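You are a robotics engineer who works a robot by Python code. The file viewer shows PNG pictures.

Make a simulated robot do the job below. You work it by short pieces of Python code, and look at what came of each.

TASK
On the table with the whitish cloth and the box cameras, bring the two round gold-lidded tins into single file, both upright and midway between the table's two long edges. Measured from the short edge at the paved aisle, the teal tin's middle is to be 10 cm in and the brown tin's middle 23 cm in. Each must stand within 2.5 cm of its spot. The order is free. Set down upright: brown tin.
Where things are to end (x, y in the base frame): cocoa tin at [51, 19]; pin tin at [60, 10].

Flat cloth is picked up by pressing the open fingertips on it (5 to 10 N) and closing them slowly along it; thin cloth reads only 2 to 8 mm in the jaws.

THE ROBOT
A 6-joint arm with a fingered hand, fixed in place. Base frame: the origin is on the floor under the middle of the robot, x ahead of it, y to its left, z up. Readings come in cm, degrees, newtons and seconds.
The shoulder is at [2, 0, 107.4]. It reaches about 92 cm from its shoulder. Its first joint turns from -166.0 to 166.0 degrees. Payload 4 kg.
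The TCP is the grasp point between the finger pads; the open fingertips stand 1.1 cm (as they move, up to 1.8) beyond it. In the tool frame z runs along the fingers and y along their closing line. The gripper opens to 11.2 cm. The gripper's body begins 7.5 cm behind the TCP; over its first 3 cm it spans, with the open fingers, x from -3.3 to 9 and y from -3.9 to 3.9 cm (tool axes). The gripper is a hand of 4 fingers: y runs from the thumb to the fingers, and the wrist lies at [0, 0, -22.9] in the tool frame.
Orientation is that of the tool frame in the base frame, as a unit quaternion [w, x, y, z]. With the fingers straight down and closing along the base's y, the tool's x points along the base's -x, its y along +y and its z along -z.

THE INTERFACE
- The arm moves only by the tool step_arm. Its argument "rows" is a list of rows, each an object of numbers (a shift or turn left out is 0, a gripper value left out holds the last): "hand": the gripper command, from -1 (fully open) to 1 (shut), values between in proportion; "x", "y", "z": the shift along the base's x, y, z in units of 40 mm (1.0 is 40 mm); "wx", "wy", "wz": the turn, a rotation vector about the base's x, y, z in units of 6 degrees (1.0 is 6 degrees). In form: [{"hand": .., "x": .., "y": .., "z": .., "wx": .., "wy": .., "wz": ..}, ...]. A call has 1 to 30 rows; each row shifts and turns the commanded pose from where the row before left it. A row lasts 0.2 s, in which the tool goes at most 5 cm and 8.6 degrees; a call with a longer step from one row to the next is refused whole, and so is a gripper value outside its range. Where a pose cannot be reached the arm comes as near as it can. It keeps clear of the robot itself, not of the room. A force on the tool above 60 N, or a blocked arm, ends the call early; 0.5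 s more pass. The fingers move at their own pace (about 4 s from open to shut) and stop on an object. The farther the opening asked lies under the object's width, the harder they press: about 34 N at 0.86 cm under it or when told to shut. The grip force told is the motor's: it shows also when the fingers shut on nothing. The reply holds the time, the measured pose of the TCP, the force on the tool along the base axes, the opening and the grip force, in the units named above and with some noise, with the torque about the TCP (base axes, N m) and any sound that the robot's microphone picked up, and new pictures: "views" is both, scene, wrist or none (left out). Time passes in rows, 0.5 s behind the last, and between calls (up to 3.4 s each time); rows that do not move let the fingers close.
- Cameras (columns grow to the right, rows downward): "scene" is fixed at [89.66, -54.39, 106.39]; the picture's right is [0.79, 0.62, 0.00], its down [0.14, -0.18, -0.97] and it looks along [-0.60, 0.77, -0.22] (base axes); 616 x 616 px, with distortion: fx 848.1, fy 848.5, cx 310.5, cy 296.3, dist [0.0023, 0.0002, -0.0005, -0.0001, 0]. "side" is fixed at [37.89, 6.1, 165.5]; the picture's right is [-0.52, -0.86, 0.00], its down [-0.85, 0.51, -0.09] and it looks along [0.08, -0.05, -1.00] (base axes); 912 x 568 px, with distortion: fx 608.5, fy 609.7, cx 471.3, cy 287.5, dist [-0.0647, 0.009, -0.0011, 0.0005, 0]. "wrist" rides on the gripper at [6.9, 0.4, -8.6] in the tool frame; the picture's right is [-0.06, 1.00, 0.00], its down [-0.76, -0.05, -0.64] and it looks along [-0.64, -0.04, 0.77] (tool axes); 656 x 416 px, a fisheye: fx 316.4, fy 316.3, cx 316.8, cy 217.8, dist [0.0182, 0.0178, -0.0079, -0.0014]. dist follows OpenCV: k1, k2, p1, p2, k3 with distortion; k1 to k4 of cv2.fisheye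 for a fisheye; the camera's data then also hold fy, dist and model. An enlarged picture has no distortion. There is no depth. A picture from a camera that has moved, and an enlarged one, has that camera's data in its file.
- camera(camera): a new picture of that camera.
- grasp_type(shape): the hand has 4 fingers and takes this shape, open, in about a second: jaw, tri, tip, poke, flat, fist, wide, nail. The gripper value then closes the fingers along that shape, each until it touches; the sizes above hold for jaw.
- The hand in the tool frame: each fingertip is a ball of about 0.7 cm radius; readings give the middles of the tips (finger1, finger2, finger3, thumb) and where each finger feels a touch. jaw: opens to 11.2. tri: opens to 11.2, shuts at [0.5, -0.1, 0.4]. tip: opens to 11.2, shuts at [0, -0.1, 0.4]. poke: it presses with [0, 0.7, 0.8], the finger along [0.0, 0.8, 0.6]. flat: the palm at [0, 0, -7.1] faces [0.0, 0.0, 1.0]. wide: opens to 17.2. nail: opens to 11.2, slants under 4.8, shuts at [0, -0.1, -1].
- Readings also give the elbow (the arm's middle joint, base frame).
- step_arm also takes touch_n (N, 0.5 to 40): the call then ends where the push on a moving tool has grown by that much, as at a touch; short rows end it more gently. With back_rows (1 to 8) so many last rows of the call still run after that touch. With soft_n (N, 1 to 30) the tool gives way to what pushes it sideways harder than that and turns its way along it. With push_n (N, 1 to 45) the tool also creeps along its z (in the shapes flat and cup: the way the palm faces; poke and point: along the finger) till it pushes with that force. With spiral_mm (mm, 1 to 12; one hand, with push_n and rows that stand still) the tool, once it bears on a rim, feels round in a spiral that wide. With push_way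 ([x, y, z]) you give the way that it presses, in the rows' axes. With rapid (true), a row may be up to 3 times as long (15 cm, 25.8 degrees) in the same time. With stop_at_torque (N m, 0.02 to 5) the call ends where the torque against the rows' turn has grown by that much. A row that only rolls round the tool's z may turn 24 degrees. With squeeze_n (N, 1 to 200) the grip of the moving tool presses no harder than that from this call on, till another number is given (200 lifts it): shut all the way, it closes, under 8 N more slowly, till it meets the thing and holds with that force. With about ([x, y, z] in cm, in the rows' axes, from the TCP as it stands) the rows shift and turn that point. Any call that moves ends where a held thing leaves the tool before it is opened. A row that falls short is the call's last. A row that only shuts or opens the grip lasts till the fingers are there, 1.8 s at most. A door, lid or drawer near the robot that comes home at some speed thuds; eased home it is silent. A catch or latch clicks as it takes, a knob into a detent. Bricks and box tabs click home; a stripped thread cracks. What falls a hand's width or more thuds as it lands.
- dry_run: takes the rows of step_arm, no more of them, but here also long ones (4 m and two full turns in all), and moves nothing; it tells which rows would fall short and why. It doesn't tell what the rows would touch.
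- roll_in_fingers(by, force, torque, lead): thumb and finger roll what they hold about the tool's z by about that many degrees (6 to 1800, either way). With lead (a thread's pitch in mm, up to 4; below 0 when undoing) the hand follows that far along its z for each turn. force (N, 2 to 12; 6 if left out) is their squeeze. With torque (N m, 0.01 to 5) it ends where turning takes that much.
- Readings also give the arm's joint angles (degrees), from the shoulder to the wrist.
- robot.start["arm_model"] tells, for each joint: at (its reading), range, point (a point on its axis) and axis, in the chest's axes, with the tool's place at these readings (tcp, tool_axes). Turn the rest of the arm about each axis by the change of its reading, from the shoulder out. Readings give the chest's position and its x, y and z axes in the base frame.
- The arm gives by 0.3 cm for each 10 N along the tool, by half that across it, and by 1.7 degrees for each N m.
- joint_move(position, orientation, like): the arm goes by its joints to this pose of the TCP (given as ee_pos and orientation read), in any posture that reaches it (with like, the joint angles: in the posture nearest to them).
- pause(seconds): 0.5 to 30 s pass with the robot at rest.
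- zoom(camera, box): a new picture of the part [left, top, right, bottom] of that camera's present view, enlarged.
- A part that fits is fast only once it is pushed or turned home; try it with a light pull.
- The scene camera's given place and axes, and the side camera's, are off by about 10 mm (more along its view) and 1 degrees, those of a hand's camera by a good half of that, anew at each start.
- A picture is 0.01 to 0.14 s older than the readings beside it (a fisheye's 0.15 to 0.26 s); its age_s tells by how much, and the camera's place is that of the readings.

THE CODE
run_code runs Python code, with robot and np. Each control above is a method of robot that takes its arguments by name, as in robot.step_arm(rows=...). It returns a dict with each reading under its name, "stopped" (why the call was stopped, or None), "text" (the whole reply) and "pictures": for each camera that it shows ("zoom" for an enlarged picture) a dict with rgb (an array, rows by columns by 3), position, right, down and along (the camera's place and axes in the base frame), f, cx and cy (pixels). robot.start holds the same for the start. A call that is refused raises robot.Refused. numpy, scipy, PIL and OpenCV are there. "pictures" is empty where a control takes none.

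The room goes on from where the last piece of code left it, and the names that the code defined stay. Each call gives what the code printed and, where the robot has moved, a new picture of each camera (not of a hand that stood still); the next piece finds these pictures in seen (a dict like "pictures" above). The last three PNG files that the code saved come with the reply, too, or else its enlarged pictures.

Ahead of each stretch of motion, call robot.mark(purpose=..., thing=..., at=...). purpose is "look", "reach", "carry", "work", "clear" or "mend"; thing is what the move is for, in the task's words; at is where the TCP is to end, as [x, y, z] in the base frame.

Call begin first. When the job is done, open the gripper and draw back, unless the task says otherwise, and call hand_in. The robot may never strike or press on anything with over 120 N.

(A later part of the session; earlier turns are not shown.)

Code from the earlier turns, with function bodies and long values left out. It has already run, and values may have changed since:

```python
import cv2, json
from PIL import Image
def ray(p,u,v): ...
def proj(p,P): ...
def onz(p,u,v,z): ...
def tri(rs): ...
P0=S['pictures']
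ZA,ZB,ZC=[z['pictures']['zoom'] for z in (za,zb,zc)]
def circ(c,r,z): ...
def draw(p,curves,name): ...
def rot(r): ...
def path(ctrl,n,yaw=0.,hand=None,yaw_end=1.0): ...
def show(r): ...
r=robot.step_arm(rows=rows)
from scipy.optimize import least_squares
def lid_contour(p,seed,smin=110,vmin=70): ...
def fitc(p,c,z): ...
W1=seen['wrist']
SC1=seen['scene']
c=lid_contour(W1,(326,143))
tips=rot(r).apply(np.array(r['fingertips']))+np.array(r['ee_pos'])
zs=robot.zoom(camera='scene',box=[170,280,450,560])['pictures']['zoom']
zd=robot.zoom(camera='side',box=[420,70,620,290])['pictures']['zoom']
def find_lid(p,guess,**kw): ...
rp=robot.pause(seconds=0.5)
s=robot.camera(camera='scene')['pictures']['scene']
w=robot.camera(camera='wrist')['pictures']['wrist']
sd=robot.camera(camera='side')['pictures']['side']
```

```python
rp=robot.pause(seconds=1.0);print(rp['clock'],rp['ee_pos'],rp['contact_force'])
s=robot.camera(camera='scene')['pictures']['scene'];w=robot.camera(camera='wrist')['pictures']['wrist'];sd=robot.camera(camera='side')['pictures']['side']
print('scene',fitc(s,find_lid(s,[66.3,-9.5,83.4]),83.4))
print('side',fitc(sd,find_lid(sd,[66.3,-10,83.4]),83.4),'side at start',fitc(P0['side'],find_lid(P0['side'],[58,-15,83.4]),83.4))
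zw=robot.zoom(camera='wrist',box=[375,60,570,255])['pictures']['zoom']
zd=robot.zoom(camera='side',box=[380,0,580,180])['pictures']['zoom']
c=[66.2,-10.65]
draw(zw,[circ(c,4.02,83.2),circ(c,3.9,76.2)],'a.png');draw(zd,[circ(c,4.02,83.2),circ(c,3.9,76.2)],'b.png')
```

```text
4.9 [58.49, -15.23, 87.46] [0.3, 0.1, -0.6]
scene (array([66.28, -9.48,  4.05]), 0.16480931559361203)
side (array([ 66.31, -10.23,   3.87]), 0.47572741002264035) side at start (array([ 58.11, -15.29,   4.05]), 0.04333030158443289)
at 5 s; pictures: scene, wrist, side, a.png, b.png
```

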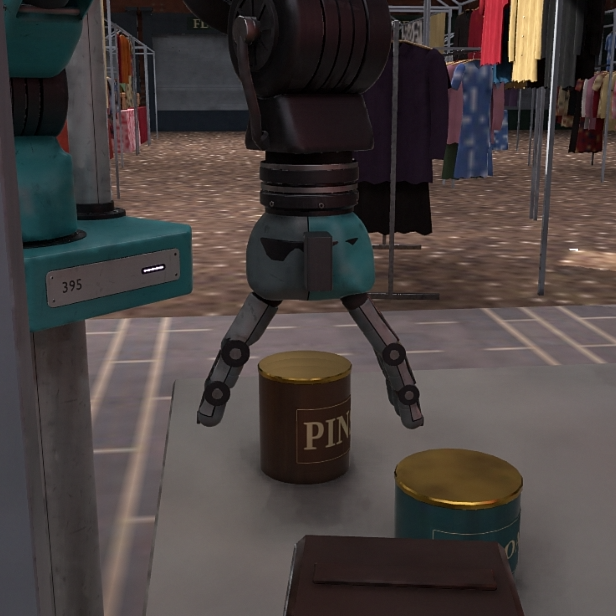

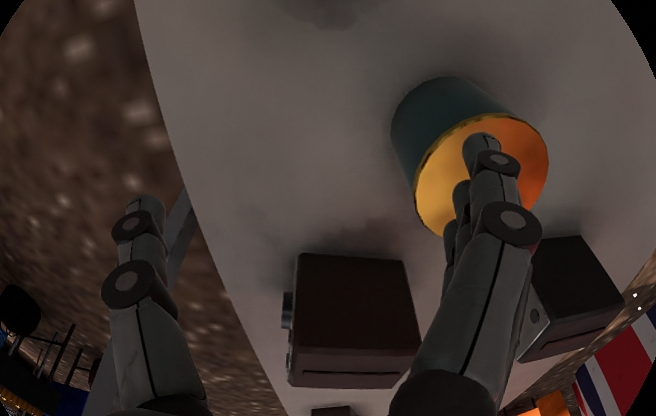

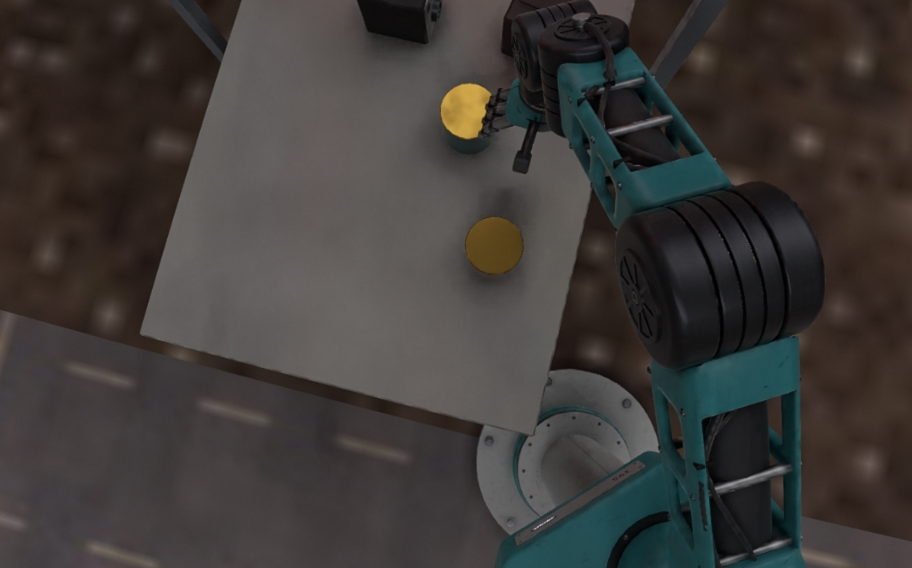

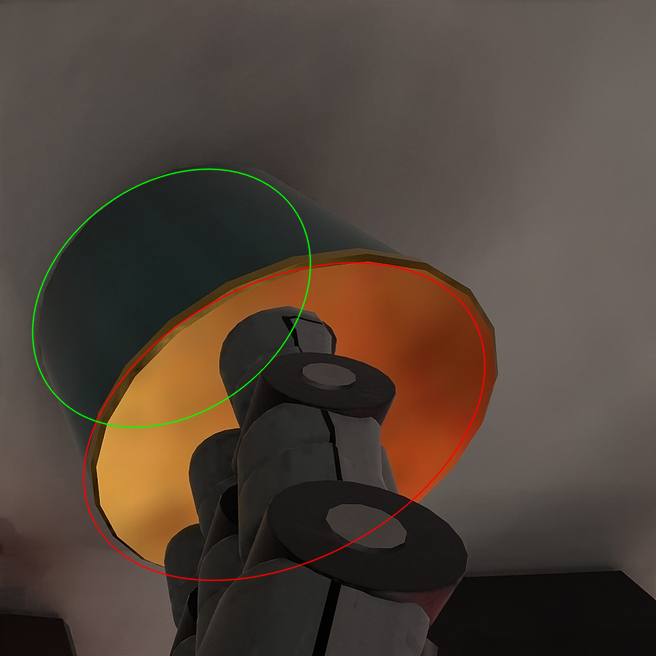

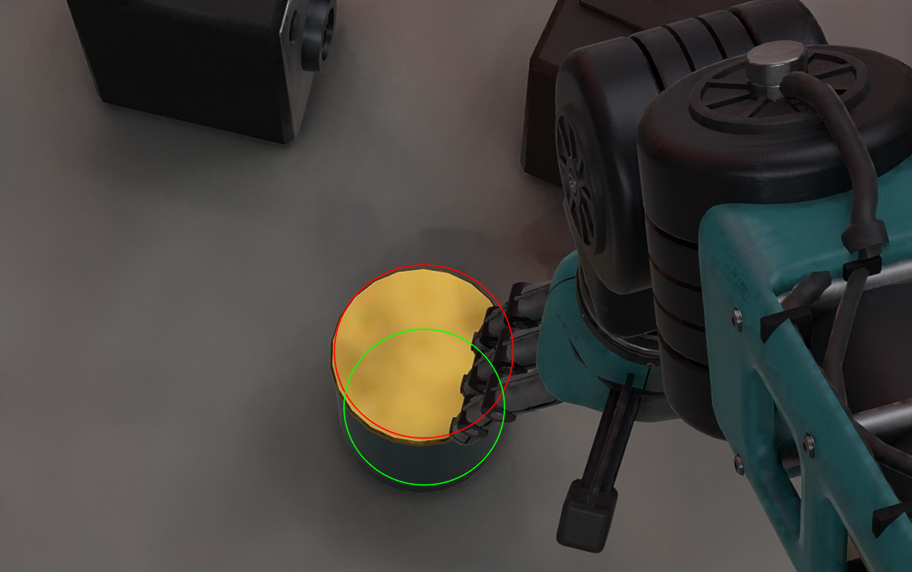

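```python
robot.mark(purpose='reach',thing='teal cocoa tin',at=[66.25,-10.45,81.6])
cmd=np.array([58.4,-15.2,87.5])
tg=np.array([66.2,-10.45,85.7])
rows,Q=path([cmd,[63,-12.4,87.8],[66.2,-10.45,87.8],tg],8,hand=-1)
r=robot.step_arm(rows=rows,views='both');cmd=tg;show(r)
w=r['pictures']['wrist'];s=r['pictures']['scene']
for z in (83,83.3,83.6):print(z,fitc(w,find_lid(w,[66.3,-10.5,83.2]),z))
print('scene',fitc(s,find_lid(s,[66.3,-9.5,83.4]),83.4))
```

```text
stopped None
clock 6.9
ee_pos [66.24, -10.58, 85.61]
orientation [0.0, 0.383, 0.924, 0.0]
contact_force [-0.3, -0.4, 0.2]
wrist_torque [0.02, -0.01, 0.06]
opening 11.21
grip_force 0.1
fingertips [[1.91, 6.21, 0.49], [0.0, 6.12, 0.56], [-1.87, 6.26, 0.48], [0.01, -6.48, 0.3]]
joint angles [9.3, 65.7, 0.0, 53.4, -0.1, 60.7, -54.3]
83 (array([ 66.43, -10.24,   4.03]), 0.05343458974610043)
83.3 (array([ 66.3 , -10.1 ,   3.92]), 0.052010427308714094)
83.6 (array([66.18, -9.97,  3.82]), 0.050586830224069804)
scene (array([66.27, -9.48,  4.04]), 0.19547825467242402)
at 7 s; pictures: scene, wrist, side
```

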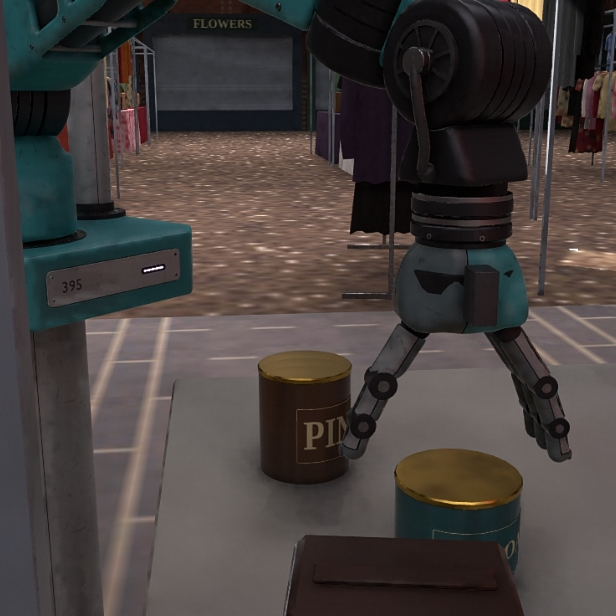

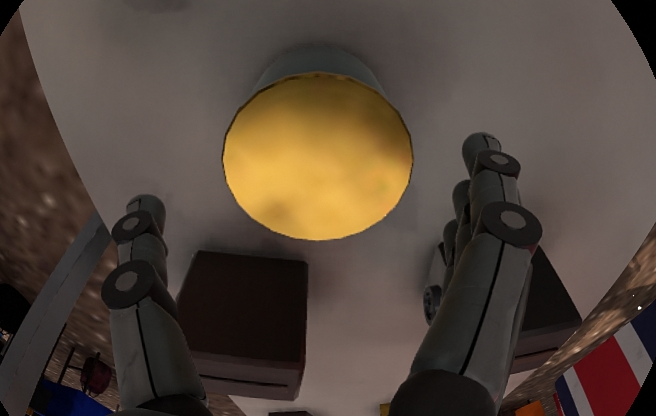

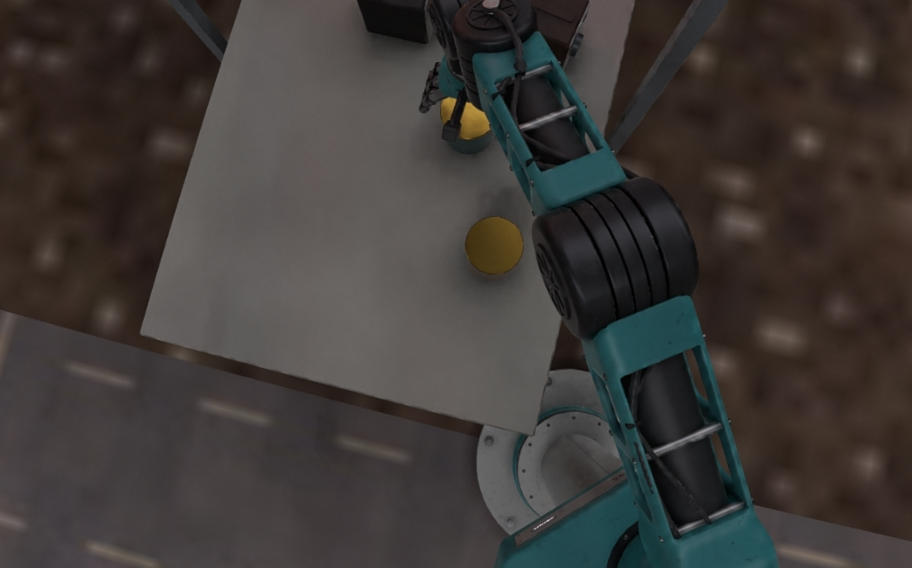

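```python
tg=np.array([66.38,-10.25,81.4])
robot.mark(purpose='reach',thing='teal cocoa tin',at=tg.tolist())
rows,Q=path([cmd,tg],5,hand=-1)
rows+=[dict(hand=1)]
r=robot.step_arm(rows=rows,squeeze_n=20);cmd=tg;print(r['text'])
zs=robot.zoom(camera='scene',box=[350,360,570,580])['pictures']['zoom'];Image.fromarray(zs['rgb']).save('a.png')
```

```text
clock: 10.9
ee_pos: [66.36, -10.28, 81.45]
orientation: [0.001, 0.383, 0.924, 0.001]
contact_force: [-0.9, -1.0, 0.6]
wrist_torque: [0.03, -0.01, 0.01]
opening: 6.86
grip_force: 20.6
shape: jaw
fingertips: [[1.95, 3.72, 0.41], [0.08, 4.4, 0.46], [-1.9, 4.01, 0.42], [0.02, -4.43, 0.28]]
touch: [[1.79, 3.43, 0.39], [0.14, 3.78, 0.53], [-1.69, 3.77, 0.28], [-0.13, -3.93, 0.37]]
joint angles: [9.2, 69.7, 0.0, 53.0, -0.2, 57.1, -54.0]
elbow: [39.15, -5.98, 117.61]
joints allow a turn about the tool's z of: [220.0, -110.0]
chest position: [-0.03, -0.01, 107.44]
chest axes: [[1.0, 0.0, 0.0], [0.0, 1.0, 0.0], [0.0, 0.0, 1.0]]
at 11 s; pictures: scene, wrist, side, a.png
```

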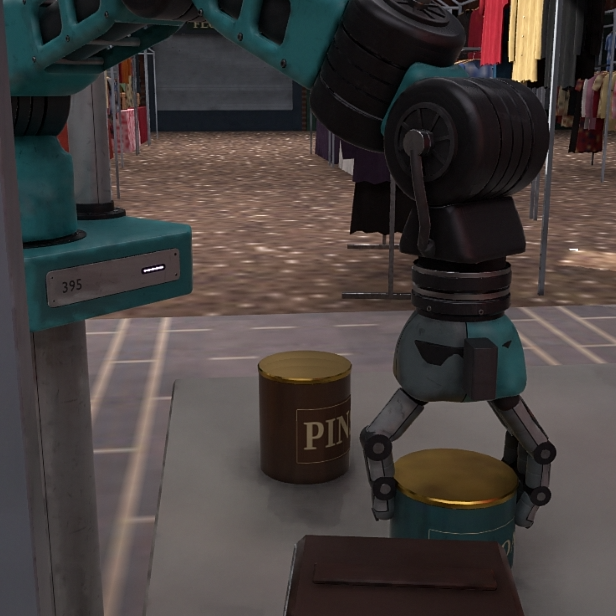

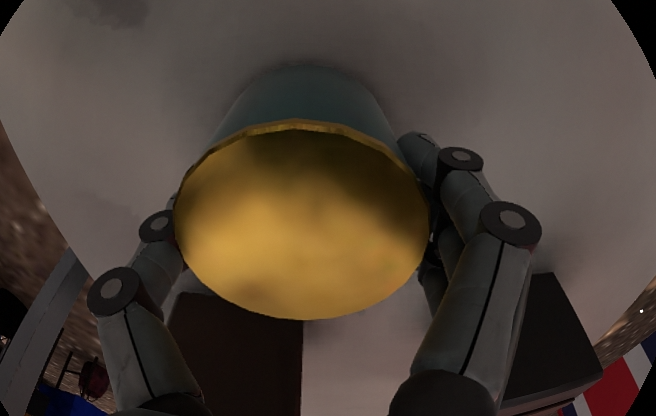

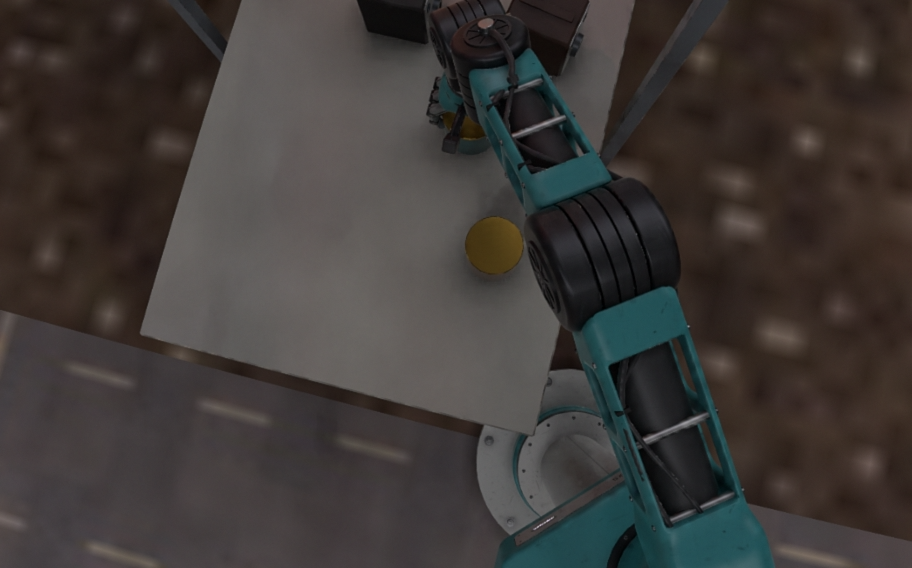

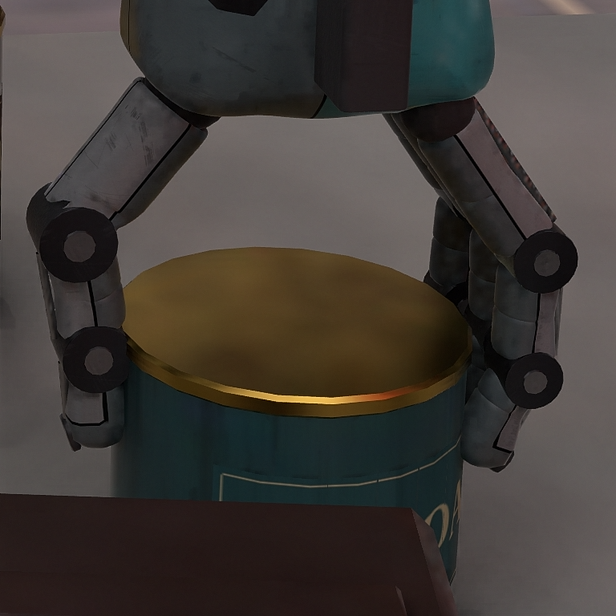

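```python
robot.mark(purpose='carry',thing='teal cocoa tin',at=[50.85,19.15,81.4])
tg=np.array([50.85,19.15,82.2])
rows,Q=path([cmd,cmd+[0,0,5],[65,-6,88.5],[55,14.5,88.5],[50.85,19.15,87],tg],20)
print(np.min(np.linalg.norm(Q[:,:2]-[48,-3.3],axis=1)),np.linalg.norm(np.diff(Q,axis=0),axis=1).max())
r=robot.step_arm(rows=rows);cmd=tg;print(r['text'])
```

```text
14.071750412190143 3.048068167529401
clock: 15.1
ee_pos: [50.85, 19.19, 82.2]
orientation: [0.0, 0.383, 0.924, 0.0]
contact_force: [-0.5, 0.6, -1.9]
wrist_torque: [0.04, 0.04, 0.0]
opening: 6.81
grip_force: 19.9
shape: jaw
fingertips: [[1.95, 3.72, 0.41], [0.08, 4.4, 0.46], [-1.9, 4.01, 0.42], [0.02, -4.43, 0.28]]
touch: [[1.82, 3.32, 0.45], [0.15, 3.96, 0.49], [-1.74, 3.68, 0.37], [-0.09, -3.85, 0.33]]
joint angles: [-21.5, 52.1, 0.0, 95.1, 0.0, 32.7, -23.6]
elbow: [32.49, 12.05, 128.44]
joints allow a turn about the tool's z of: [190.0, -140.0]
chest position: [-0.03, -0.01, 107.44]
chest axes: [[1.0, 0.0, 0.0], [0.0, 1.0, 0.0], [0.0, 0.0, 1.0]]
at 15 s; pictures: scene, wrist, side
```

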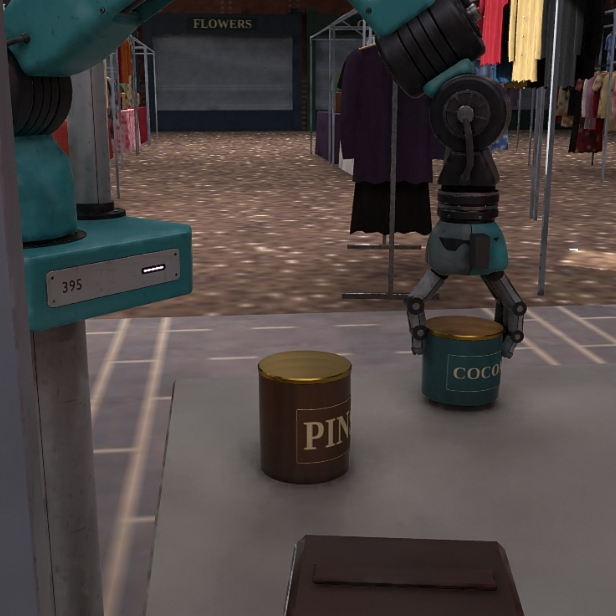

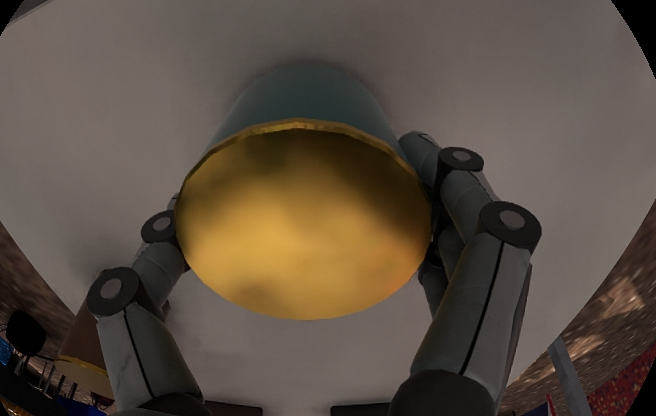

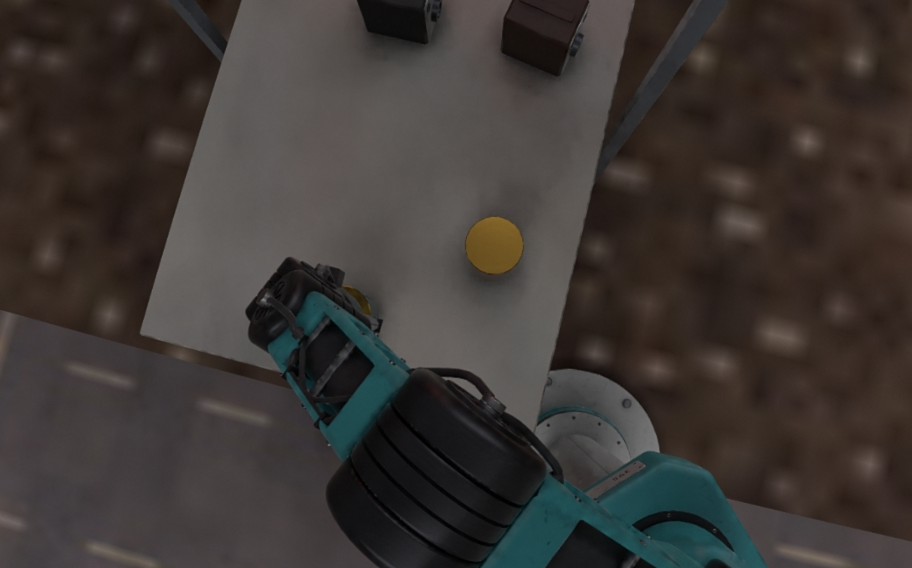

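```python
r=robot.step_arm(rows=[dict(z=-0.06)]*5,touch_n=3);print(r['text'])
sd=robot.camera(camera='side')['pictures']['side']
print('brown',fitc(sd,find_lid(sd,[47.7,-3.3,85.2]),85.2))
```

```text
clock: 16.7
ee_pos: [50.9, 19.19, 81.21]
orientation: [0.001, 0.383, 0.924, 0.002]
contact_force: [0.0, 0.2, -0.3]
wrist_torque: [0.02, -0.01, 0.04]
opening: 6.79
grip_force: 19.8
shape: jaw
fingertips: [[1.95, 3.72, 0.41], [0.08, 4.4, 0.46], [-1.9, 4.01, 0.42], [0.02, -4.43, 0.28]]
touch: [[1.8, 3.41, 0.42], [0.11, 3.89, 0.52], [-1.66, 3.77, 0.4], [-0.2, -3.92, 0.23]]
joint angles: [-21.3, 52.9, 0.0, 95.1, 0.0, 31.8, -23.7]
elbow: [32.79, 11.85, 127.67]
joints allow a turn about the tool's z of: [190.0, -140.0]
chest position: [-0.03, -0.01, 107.44]
chest axes: [[1.0, 0.0, 0.0], [0.0, 1.0, 0.0], [0.0, 0.0, 1.0]]
stopped in row 5: the force on the tool changed by as much as was asked; the commanded pose now lies on the row's line, as far along as the tool got
brown (array([47.81, -3.42,  3.83]), 0.04341914045605644)
at 17 s; pictures: scene, wrist, side
```

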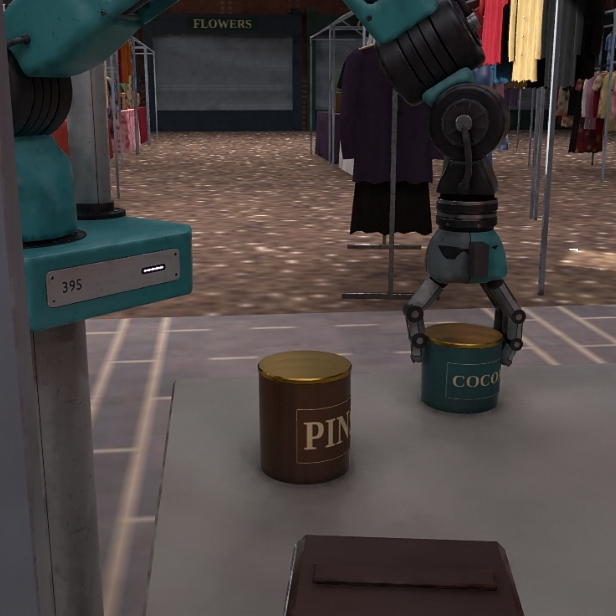

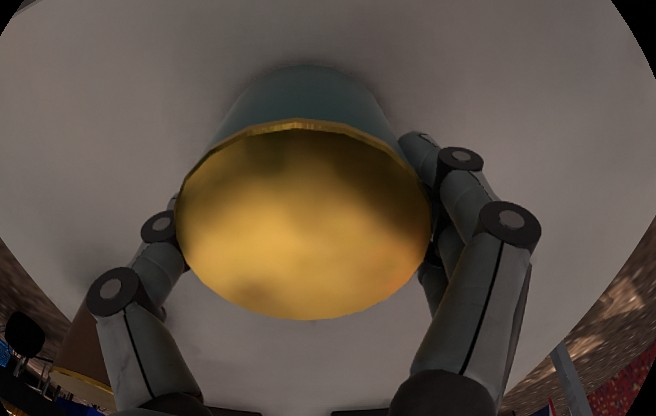

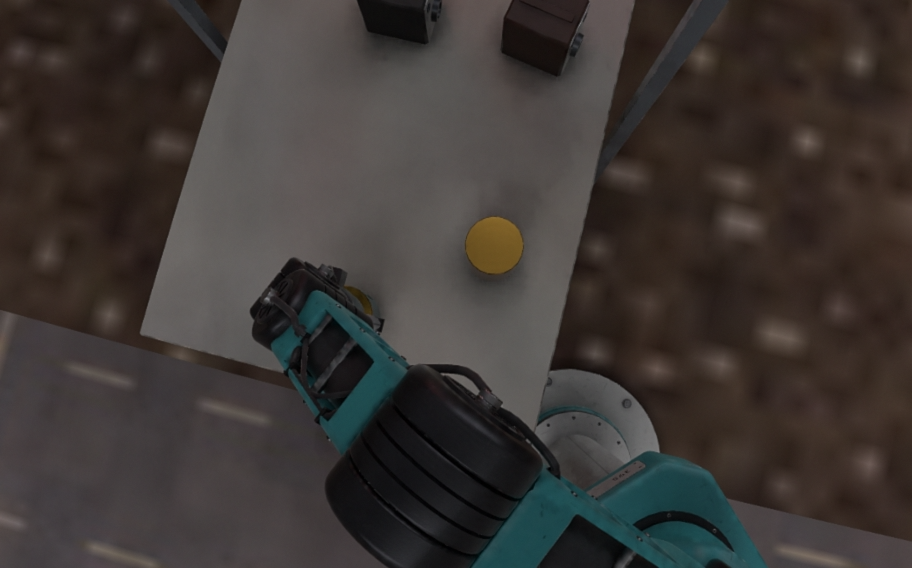

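```python
cmd=np.array([50.85,19.15,81.21])
robot.mark(purpose='clear',thing='teal cocoa tin',at=cmd.tolist())
r=robot.step_arm(rows=[dict(hand=-1)]);print(r['opening'],r['stopped'],r.get('touch'))
assert r['opening']>10.3
tg=np.array([48.05,-3.25,87.7])
robot.mark(purpose='reach',thing='brown pin tin',at=[48.05,-3.25,83.2])
rows,Q=path([cmd,cmd+[0,0,5],cmd+[0,0,10],[49.4,8,92.5],[48.05,-3.25,92],tg],18,hand=-1)
r=robot.step_arm(rows=rows,views='both');cmd=tg;show(r)
w=r['pictures']['wrist'];s=r['pictures']['scene']
try:
    for z in (84.7,85,85.3):print(z,fitc(w,find_lid(w,[48,-3.3,85]),z))
    print('scene',fitc(s,lid_contour(s,(305,365)),85.4),fitc(P0['scene'],lid_contour(P0['scene'],(305,365)),85.4))
except Exception as e: print('fit failed',e)
```

```text
11.1 None None
stopped None
clock 22.4
ee_pos [48.04, -3.49, 87.74]
orientation [0.001, 0.383, 0.924, 0.001]
contact_force [-0.4, 0.0, -0.3]
wrist_torque [0.0, -0.03, 0.04]
opening 11.13
grip_force 0.1
fingertips [[1.86, 6.25, 0.5], [-0.03, 6.3, 0.51], [-1.93, 6.33, 0.5], [0.02, -6.45, 0.29]]
joint angles [4.1, 39.9, 0.0, 109.9, -0.1, 30.0, -49.2]
84.7 (array([48.03, -3.39,  3.9 ]), 0.05786304292498878)
85 (array([47.91, -3.25,  3.8 ]), 0.05634716305860517)
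85.3 (array([47.8 , -3.11,  3.7 ]), 0.054832336567252435)
scene (array([48.38, -2.43,  3.83]), 0.2339886229391331) (array([48.41, -2.43,  3.85]), 0.18608760782721478)
at 22 s; pictures: scene, wrist, side
```

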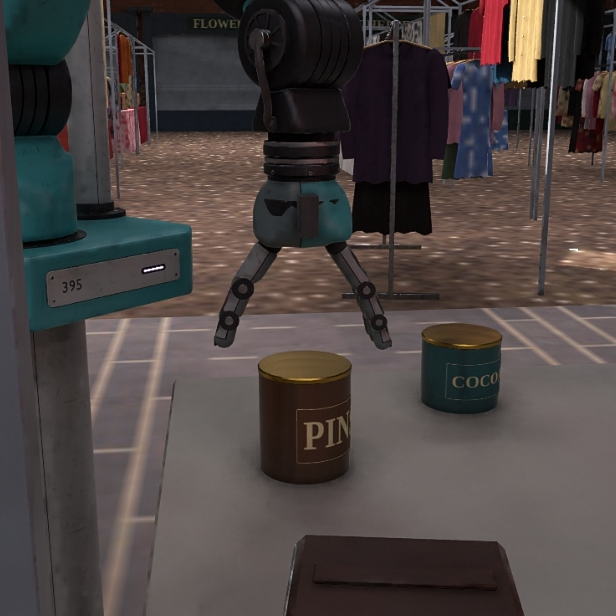

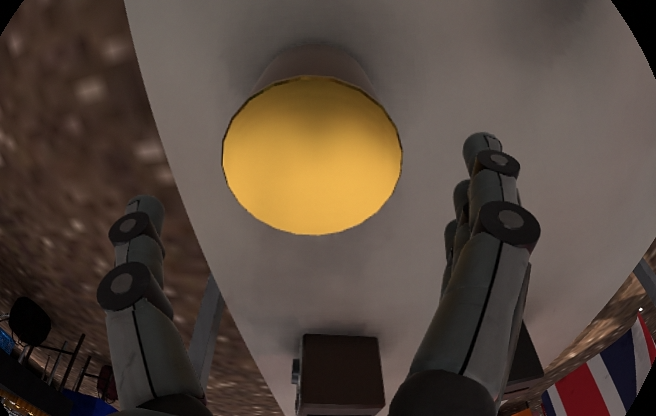

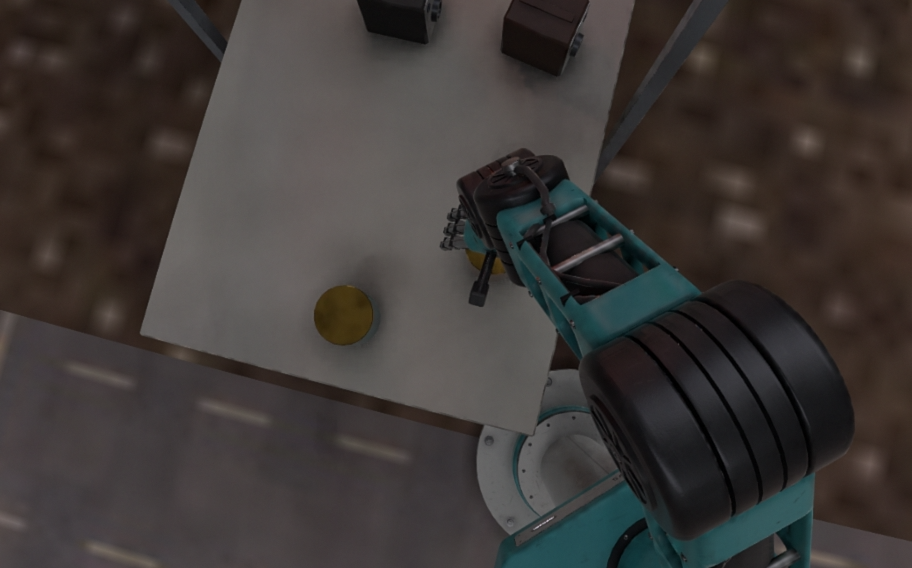

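```python
s=robot.camera(camera='scene')['pictures']['scene'];b=fitc(s,lid_contour(s,(305,365)),85.4)[0];print(b)
assert np.linalg.norm(b[:2]-[48.4,-2.43])<0.3
tg=np.array([48.05,-3.2,83.0])
robot.mark(purpose='reach',thing='brown pin tin',at=tg.tolist())
rows,Q=path([cmd,tg],5,hand=-1)
rows+=[dict(hand=1)]
r=robot.step_arm(rows=rows,squeeze_n=20);cmd=tg;print(r['text'])
zs=robot.zoom(camera='scene',box=[200,280,420,500])['pictures']['zoom'];Image.fromarray(zs['rgb']).save('a.png')
```

```text
[48.39 -2.44  3.82]
clock: 26.4
ee_pos: [48.05, -3.24, 83.15]
orientation: [0.001, 0.383, 0.924, 0.002]
contact_force: [-0.5, 0.7, 0.0]
wrist_torque: [0.05, -0.05, -0.01]
opening: 6.58
grip_force: 19.6
shape: jaw
fingertips: [[1.91, 3.83, 0.35], [0.04, 4.22, 0.39], [-1.87, 3.86, 0.34], [-0.04, -4.26, 0.34]]
touch: [[1.71, 3.4, 0.42], [-0.13, 3.77, 0.38], [-1.78, 3.39, 0.38], [0.11, -3.8, 0.28]]
joint angles: [4.1, 45.6, 0.0, 110.2, -0.1, 24.0, -49.1]
elbow: [32.38, -2.18, 131.97]
joints allow a turn about the tool's z of: [220.0, -120.0]
chest position: [-0.03, -0.01, 107.44]
chest axes: [[1.0, 0.0, 0.0], [0.0, 1.0, 0.0], [0.0, 0.0, 1.0]]
at 26 s; pictures: scene, wrist, side, a.png
```

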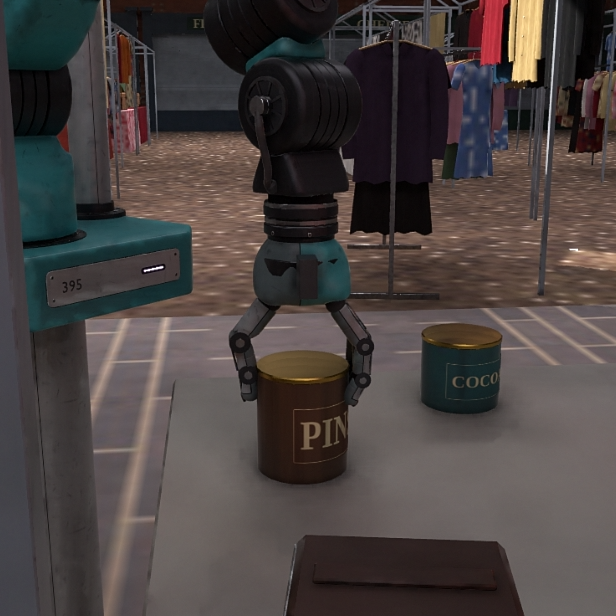

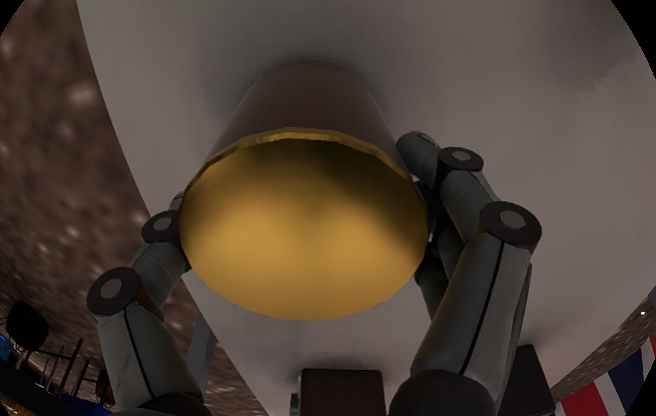

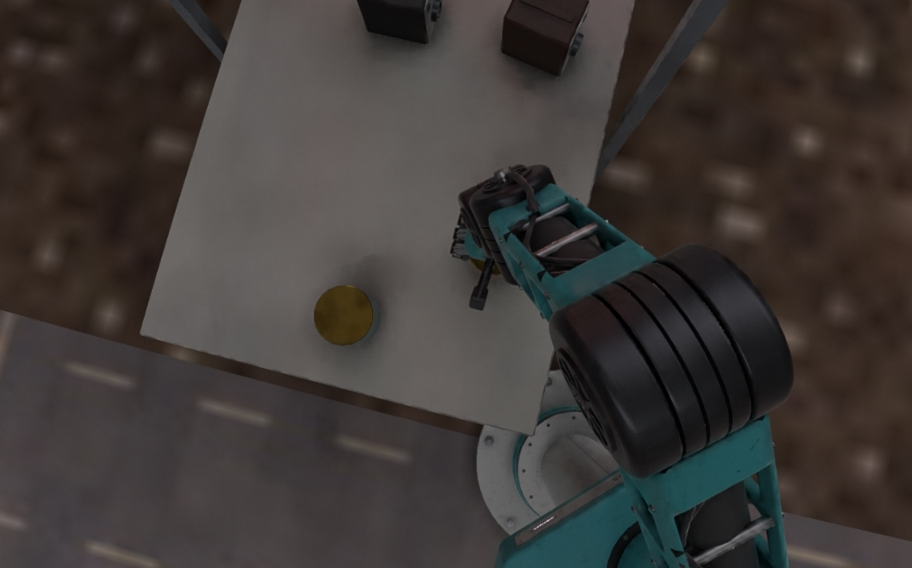

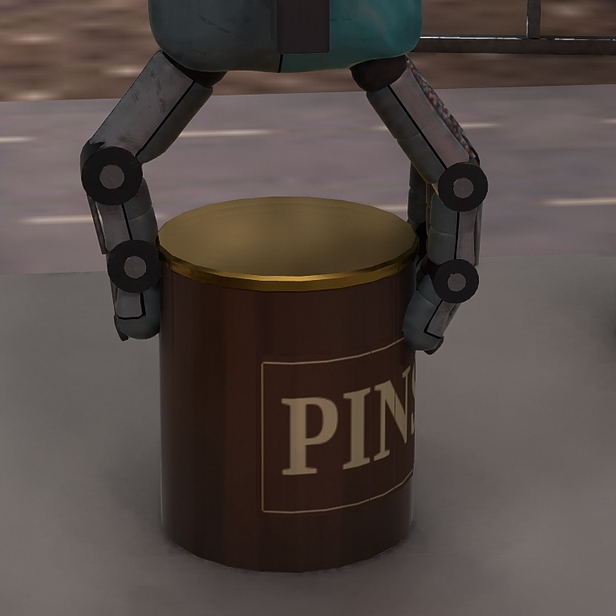

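```python
robot.mark(purpose='carry',thing='brown pin tin',at=[60.0,10.05,83.0])
tg=np.array([60.0,10.05,83.7])
rows,Q=path([cmd,cmd+[0,0,4],[54,3.4,89],[60,10.05,87.5],tg],15)
r=robot.step_arm(rows=rows);cmd=tg;print(r['text'])
```

```text
clock: 29.9
ee_pos: [60.04, 9.98, 83.63]
orientation: [0.001, 0.383, 0.924, 0.001]
contact_force: [0.5, -0.7, -1.9]
wrist_torque: [-0.04, 0.05, -0.01]
opening: 6.54
grip_force: 20.2
shape: jaw
fingertips: [[1.85, 3.77, 0.51], [0.04, 4.22, 0.39], [-1.88, 3.83, 0.54], [-0.04, -4.26, 0.34]]
touch: [[1.67, 3.36, 0.52], [-0.11, 3.83, 0.38], [-1.88, 3.41, 0.51], [0.16, -3.82, 0.27]]
joint angles: [-9.8, 57.4, 0.0, 77.4, 0.0, 45.0, -35.3]
elbow: [36.26, 5.91, 125.22]
joints allow a turn about the tool's z of: [200.0, -130.0]
chest position: [-0.03, -0.01, 107.44]
chest axes: [[1.0, 0.0, 0.0], [0.0, 1.0, 0.0], [0.0, 0.0, 1.0]]
at 30 s; pictures: scene, wrist, side
```

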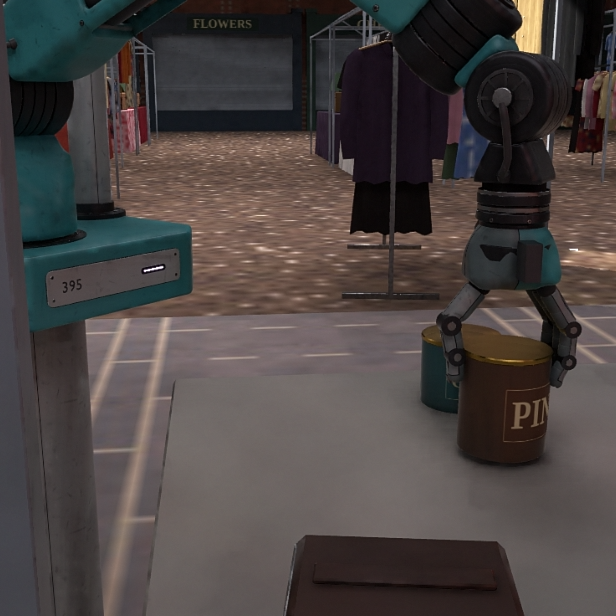

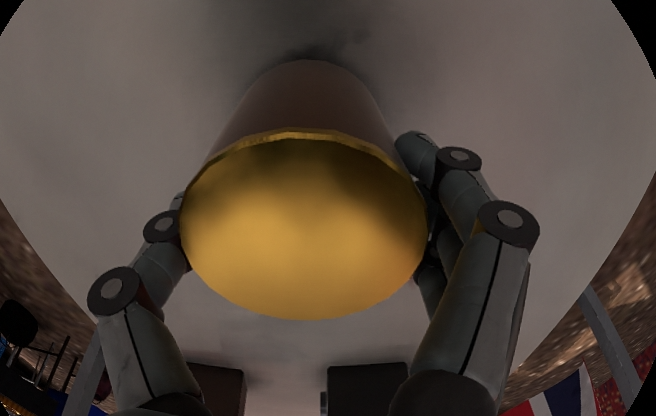

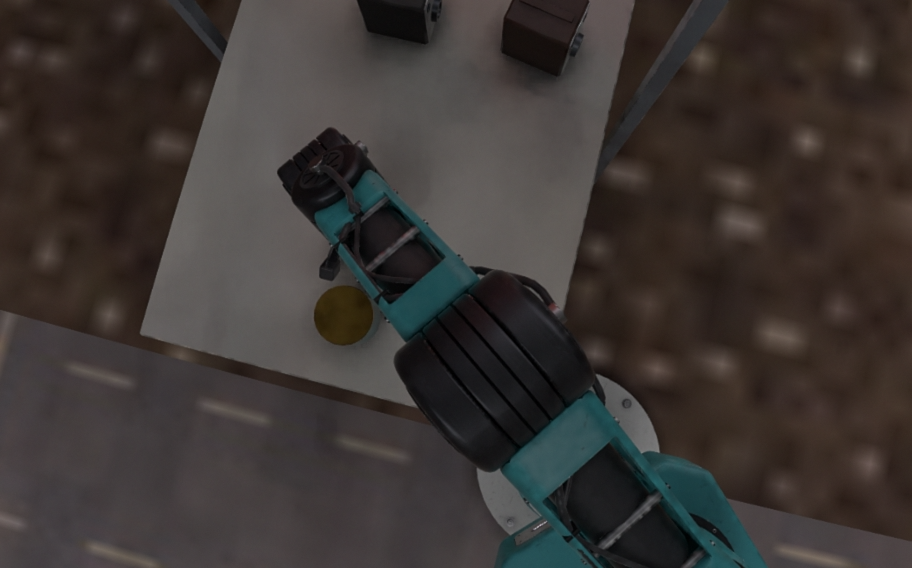

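```python
r=robot.step_arm(rows=[dict(z=-0.055)]*5,touch_n=3);print(r['text'])
```

```text
clock: 31.3
ee_pos: [60.06, 9.96, 83.19]
orientation: [0.001, 0.383, 0.924, 0.002]
contact_force: [-0.2, 0.4, 0.1]
wrist_torque: [0.04, -0.03, -0.02]
opening: 6.54
grip_force: 20.6
shape: jaw
fingertips: [[1.85, 3.77, 0.51], [0.04, 4.22, 0.39], [-1.88, 3.83, 0.54], [-0.04, -4.26, 0.34]]
touch: [[1.72, 3.43, 0.47], [-0.13, 3.85, 0.46], [-1.89, 3.46, 0.49], [0.08, -3.78, 0.31]]
joint angles: [-9.8, 58.1, 0.0, 77.2, -0.1, 44.5, -35.2]
elbow: [36.31, 6.16, 124.81]
joints allow a turn about the tool's z of: [200.0, -130.0]
chest position: [-0.03, -0.01, 107.44]
chest axes: [[1.0, 0.0, 0.0], [0.0, 1.0, 0.0], [0.0, 0.0, 1.0]]
stopped in row 5: the force on the tool changed by as much as was asked; the commanded pose now lies on the row's line, as far along as the tool got
at 31 s; pictures: scene, wrist, side
```

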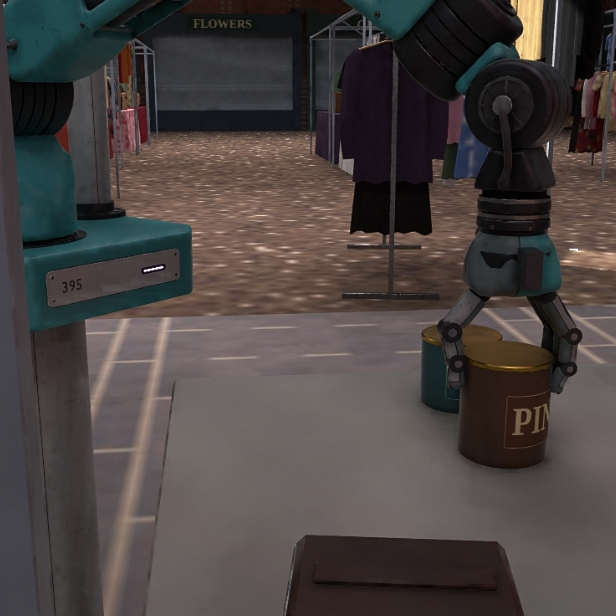

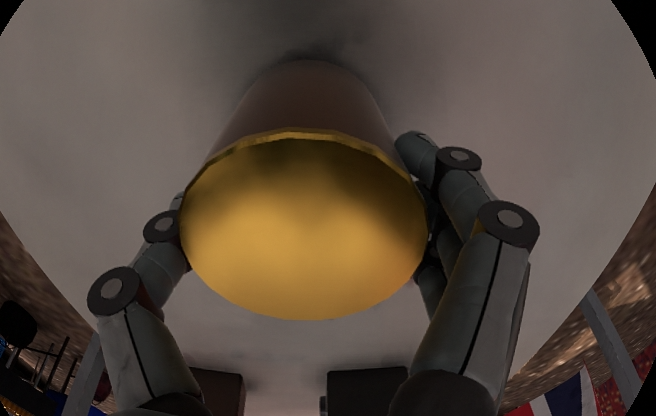

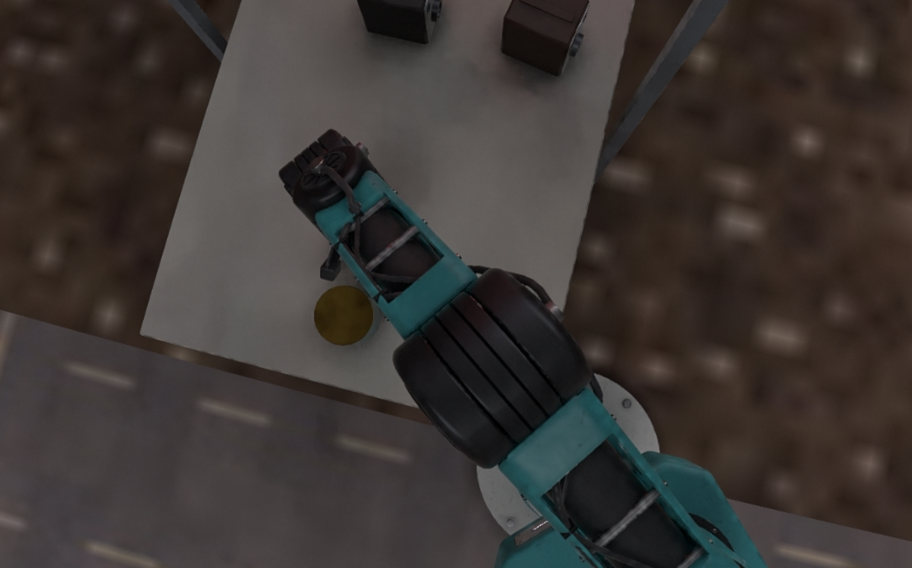

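```python
cmd=np.array([60.0,10.05,83.15]);tg=np.array([51,-2,98.])
robot.mark(purpose='clear',thing='brown pin tin',at=tg.tolist())
r=robot.step_arm(rows=[dict(hand=-1)]);print(r['opening'],r['stopped'],r.get('touch'))
assert r['opening']>10.3
rows,Q=path([cmd,cmd+[0,0,5],cmd+[0,0,10],[56,5,97],tg],14,hand=-1)
r=robot.step_arm(rows=rows);cmd=tg;show(r)
sd=robot.camera(camera='side')['pictures']['side']
A=onz(ZB,427,389,76.2);B=onz(ZA,210,384,76.2);e=(B-A)/np.linalg.norm(B-A);n=np.array([e[1],-e[0]]);M=((A+B)/2)[:2]
for nm,g in (('teal',[50.7,19.2,83.2]),('brown',[59.8,10,85.1])):
    c,err=fitc(sd,find_lid(sd,g,vmin=45),g[2]);print(nm,c,err,'in from short edge',(c[:2]-M)@n,'off midline',(c[:2]-M)@e[:2])
Image.fromarray(robot.zoom(camera='scene',box=[390,290,590,490])['pictures']['zoom']['rgb']).save('a.png')
Image.fromarray(np.vstack([P0['side']['rgb'][:110],sd['rgb'][:110]])).save('b.png')
```

```text
11.19 None None
stopped None
clock 36.4
ee_pos [51.17, -1.91, 97.98]
orientation [0.001, 0.383, 0.924, 0.002]
contact_force [0.1, -0.6, 0.5]
wrist_torque [0.07, -0.01, 0.0]
opening 11.19
grip_force 0.0
fingertips [[1.95, 6.29, 0.38], [0.03, 6.33, 0.36], [-1.92, 6.27, 0.38], [-0.03, -6.41, 0.29]]
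joint angles [2.3, 32.5, 0.0, 99.3, -0.1, 48.1, -47.3]
teal [50.4  18.9   3.95] 0.044083023392171454 in from short edge 10.339119756993755 off midline -0.3835870001954553
brown [59.57  9.78  3.87] 0.05473334702148364 in from short edge 23.266914801141674 off midline -0.3600292984789061
at 36 s; pictures: scene, wrist, side, a.png, b.png
```

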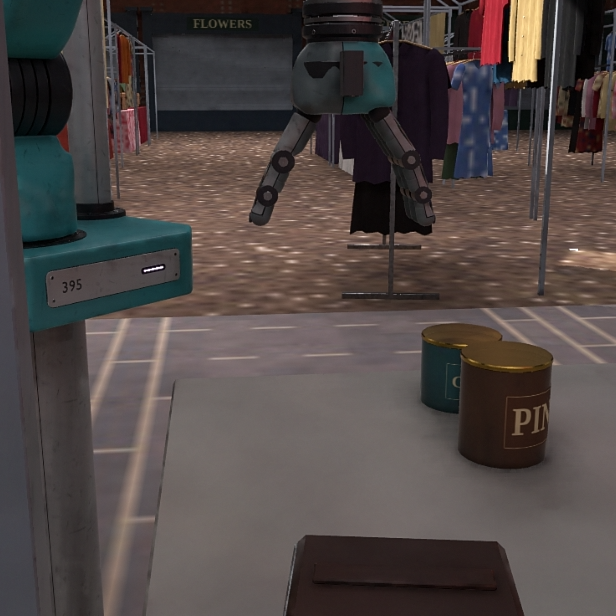

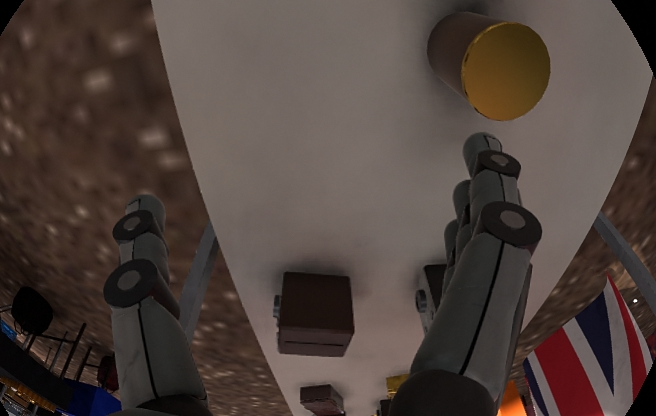

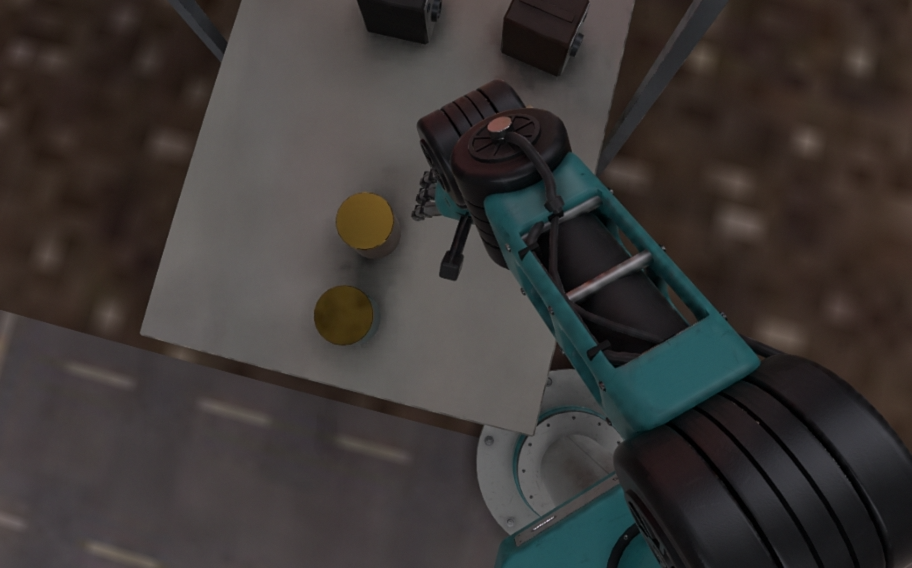

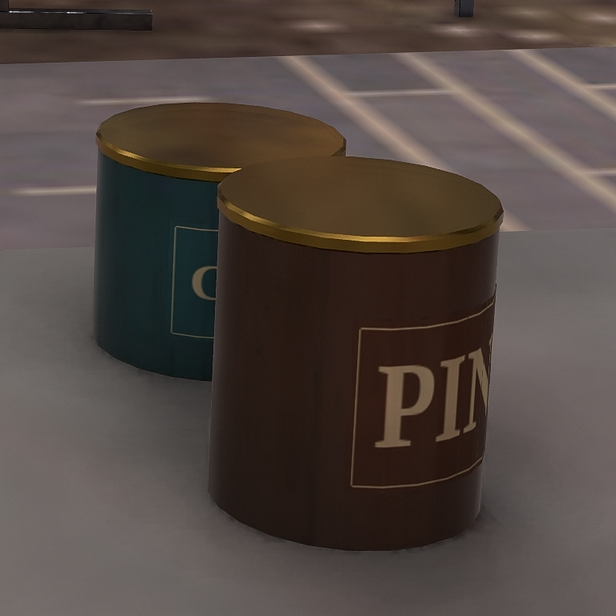

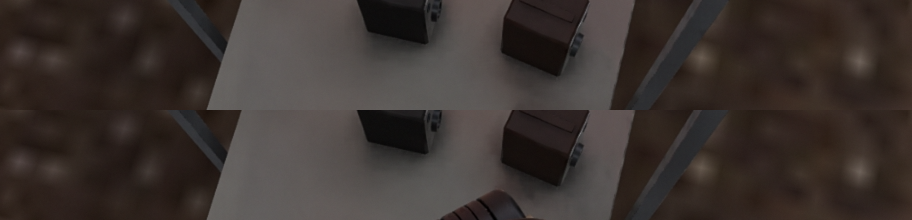

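Request:
hand_in()

```text
Handed in.
```

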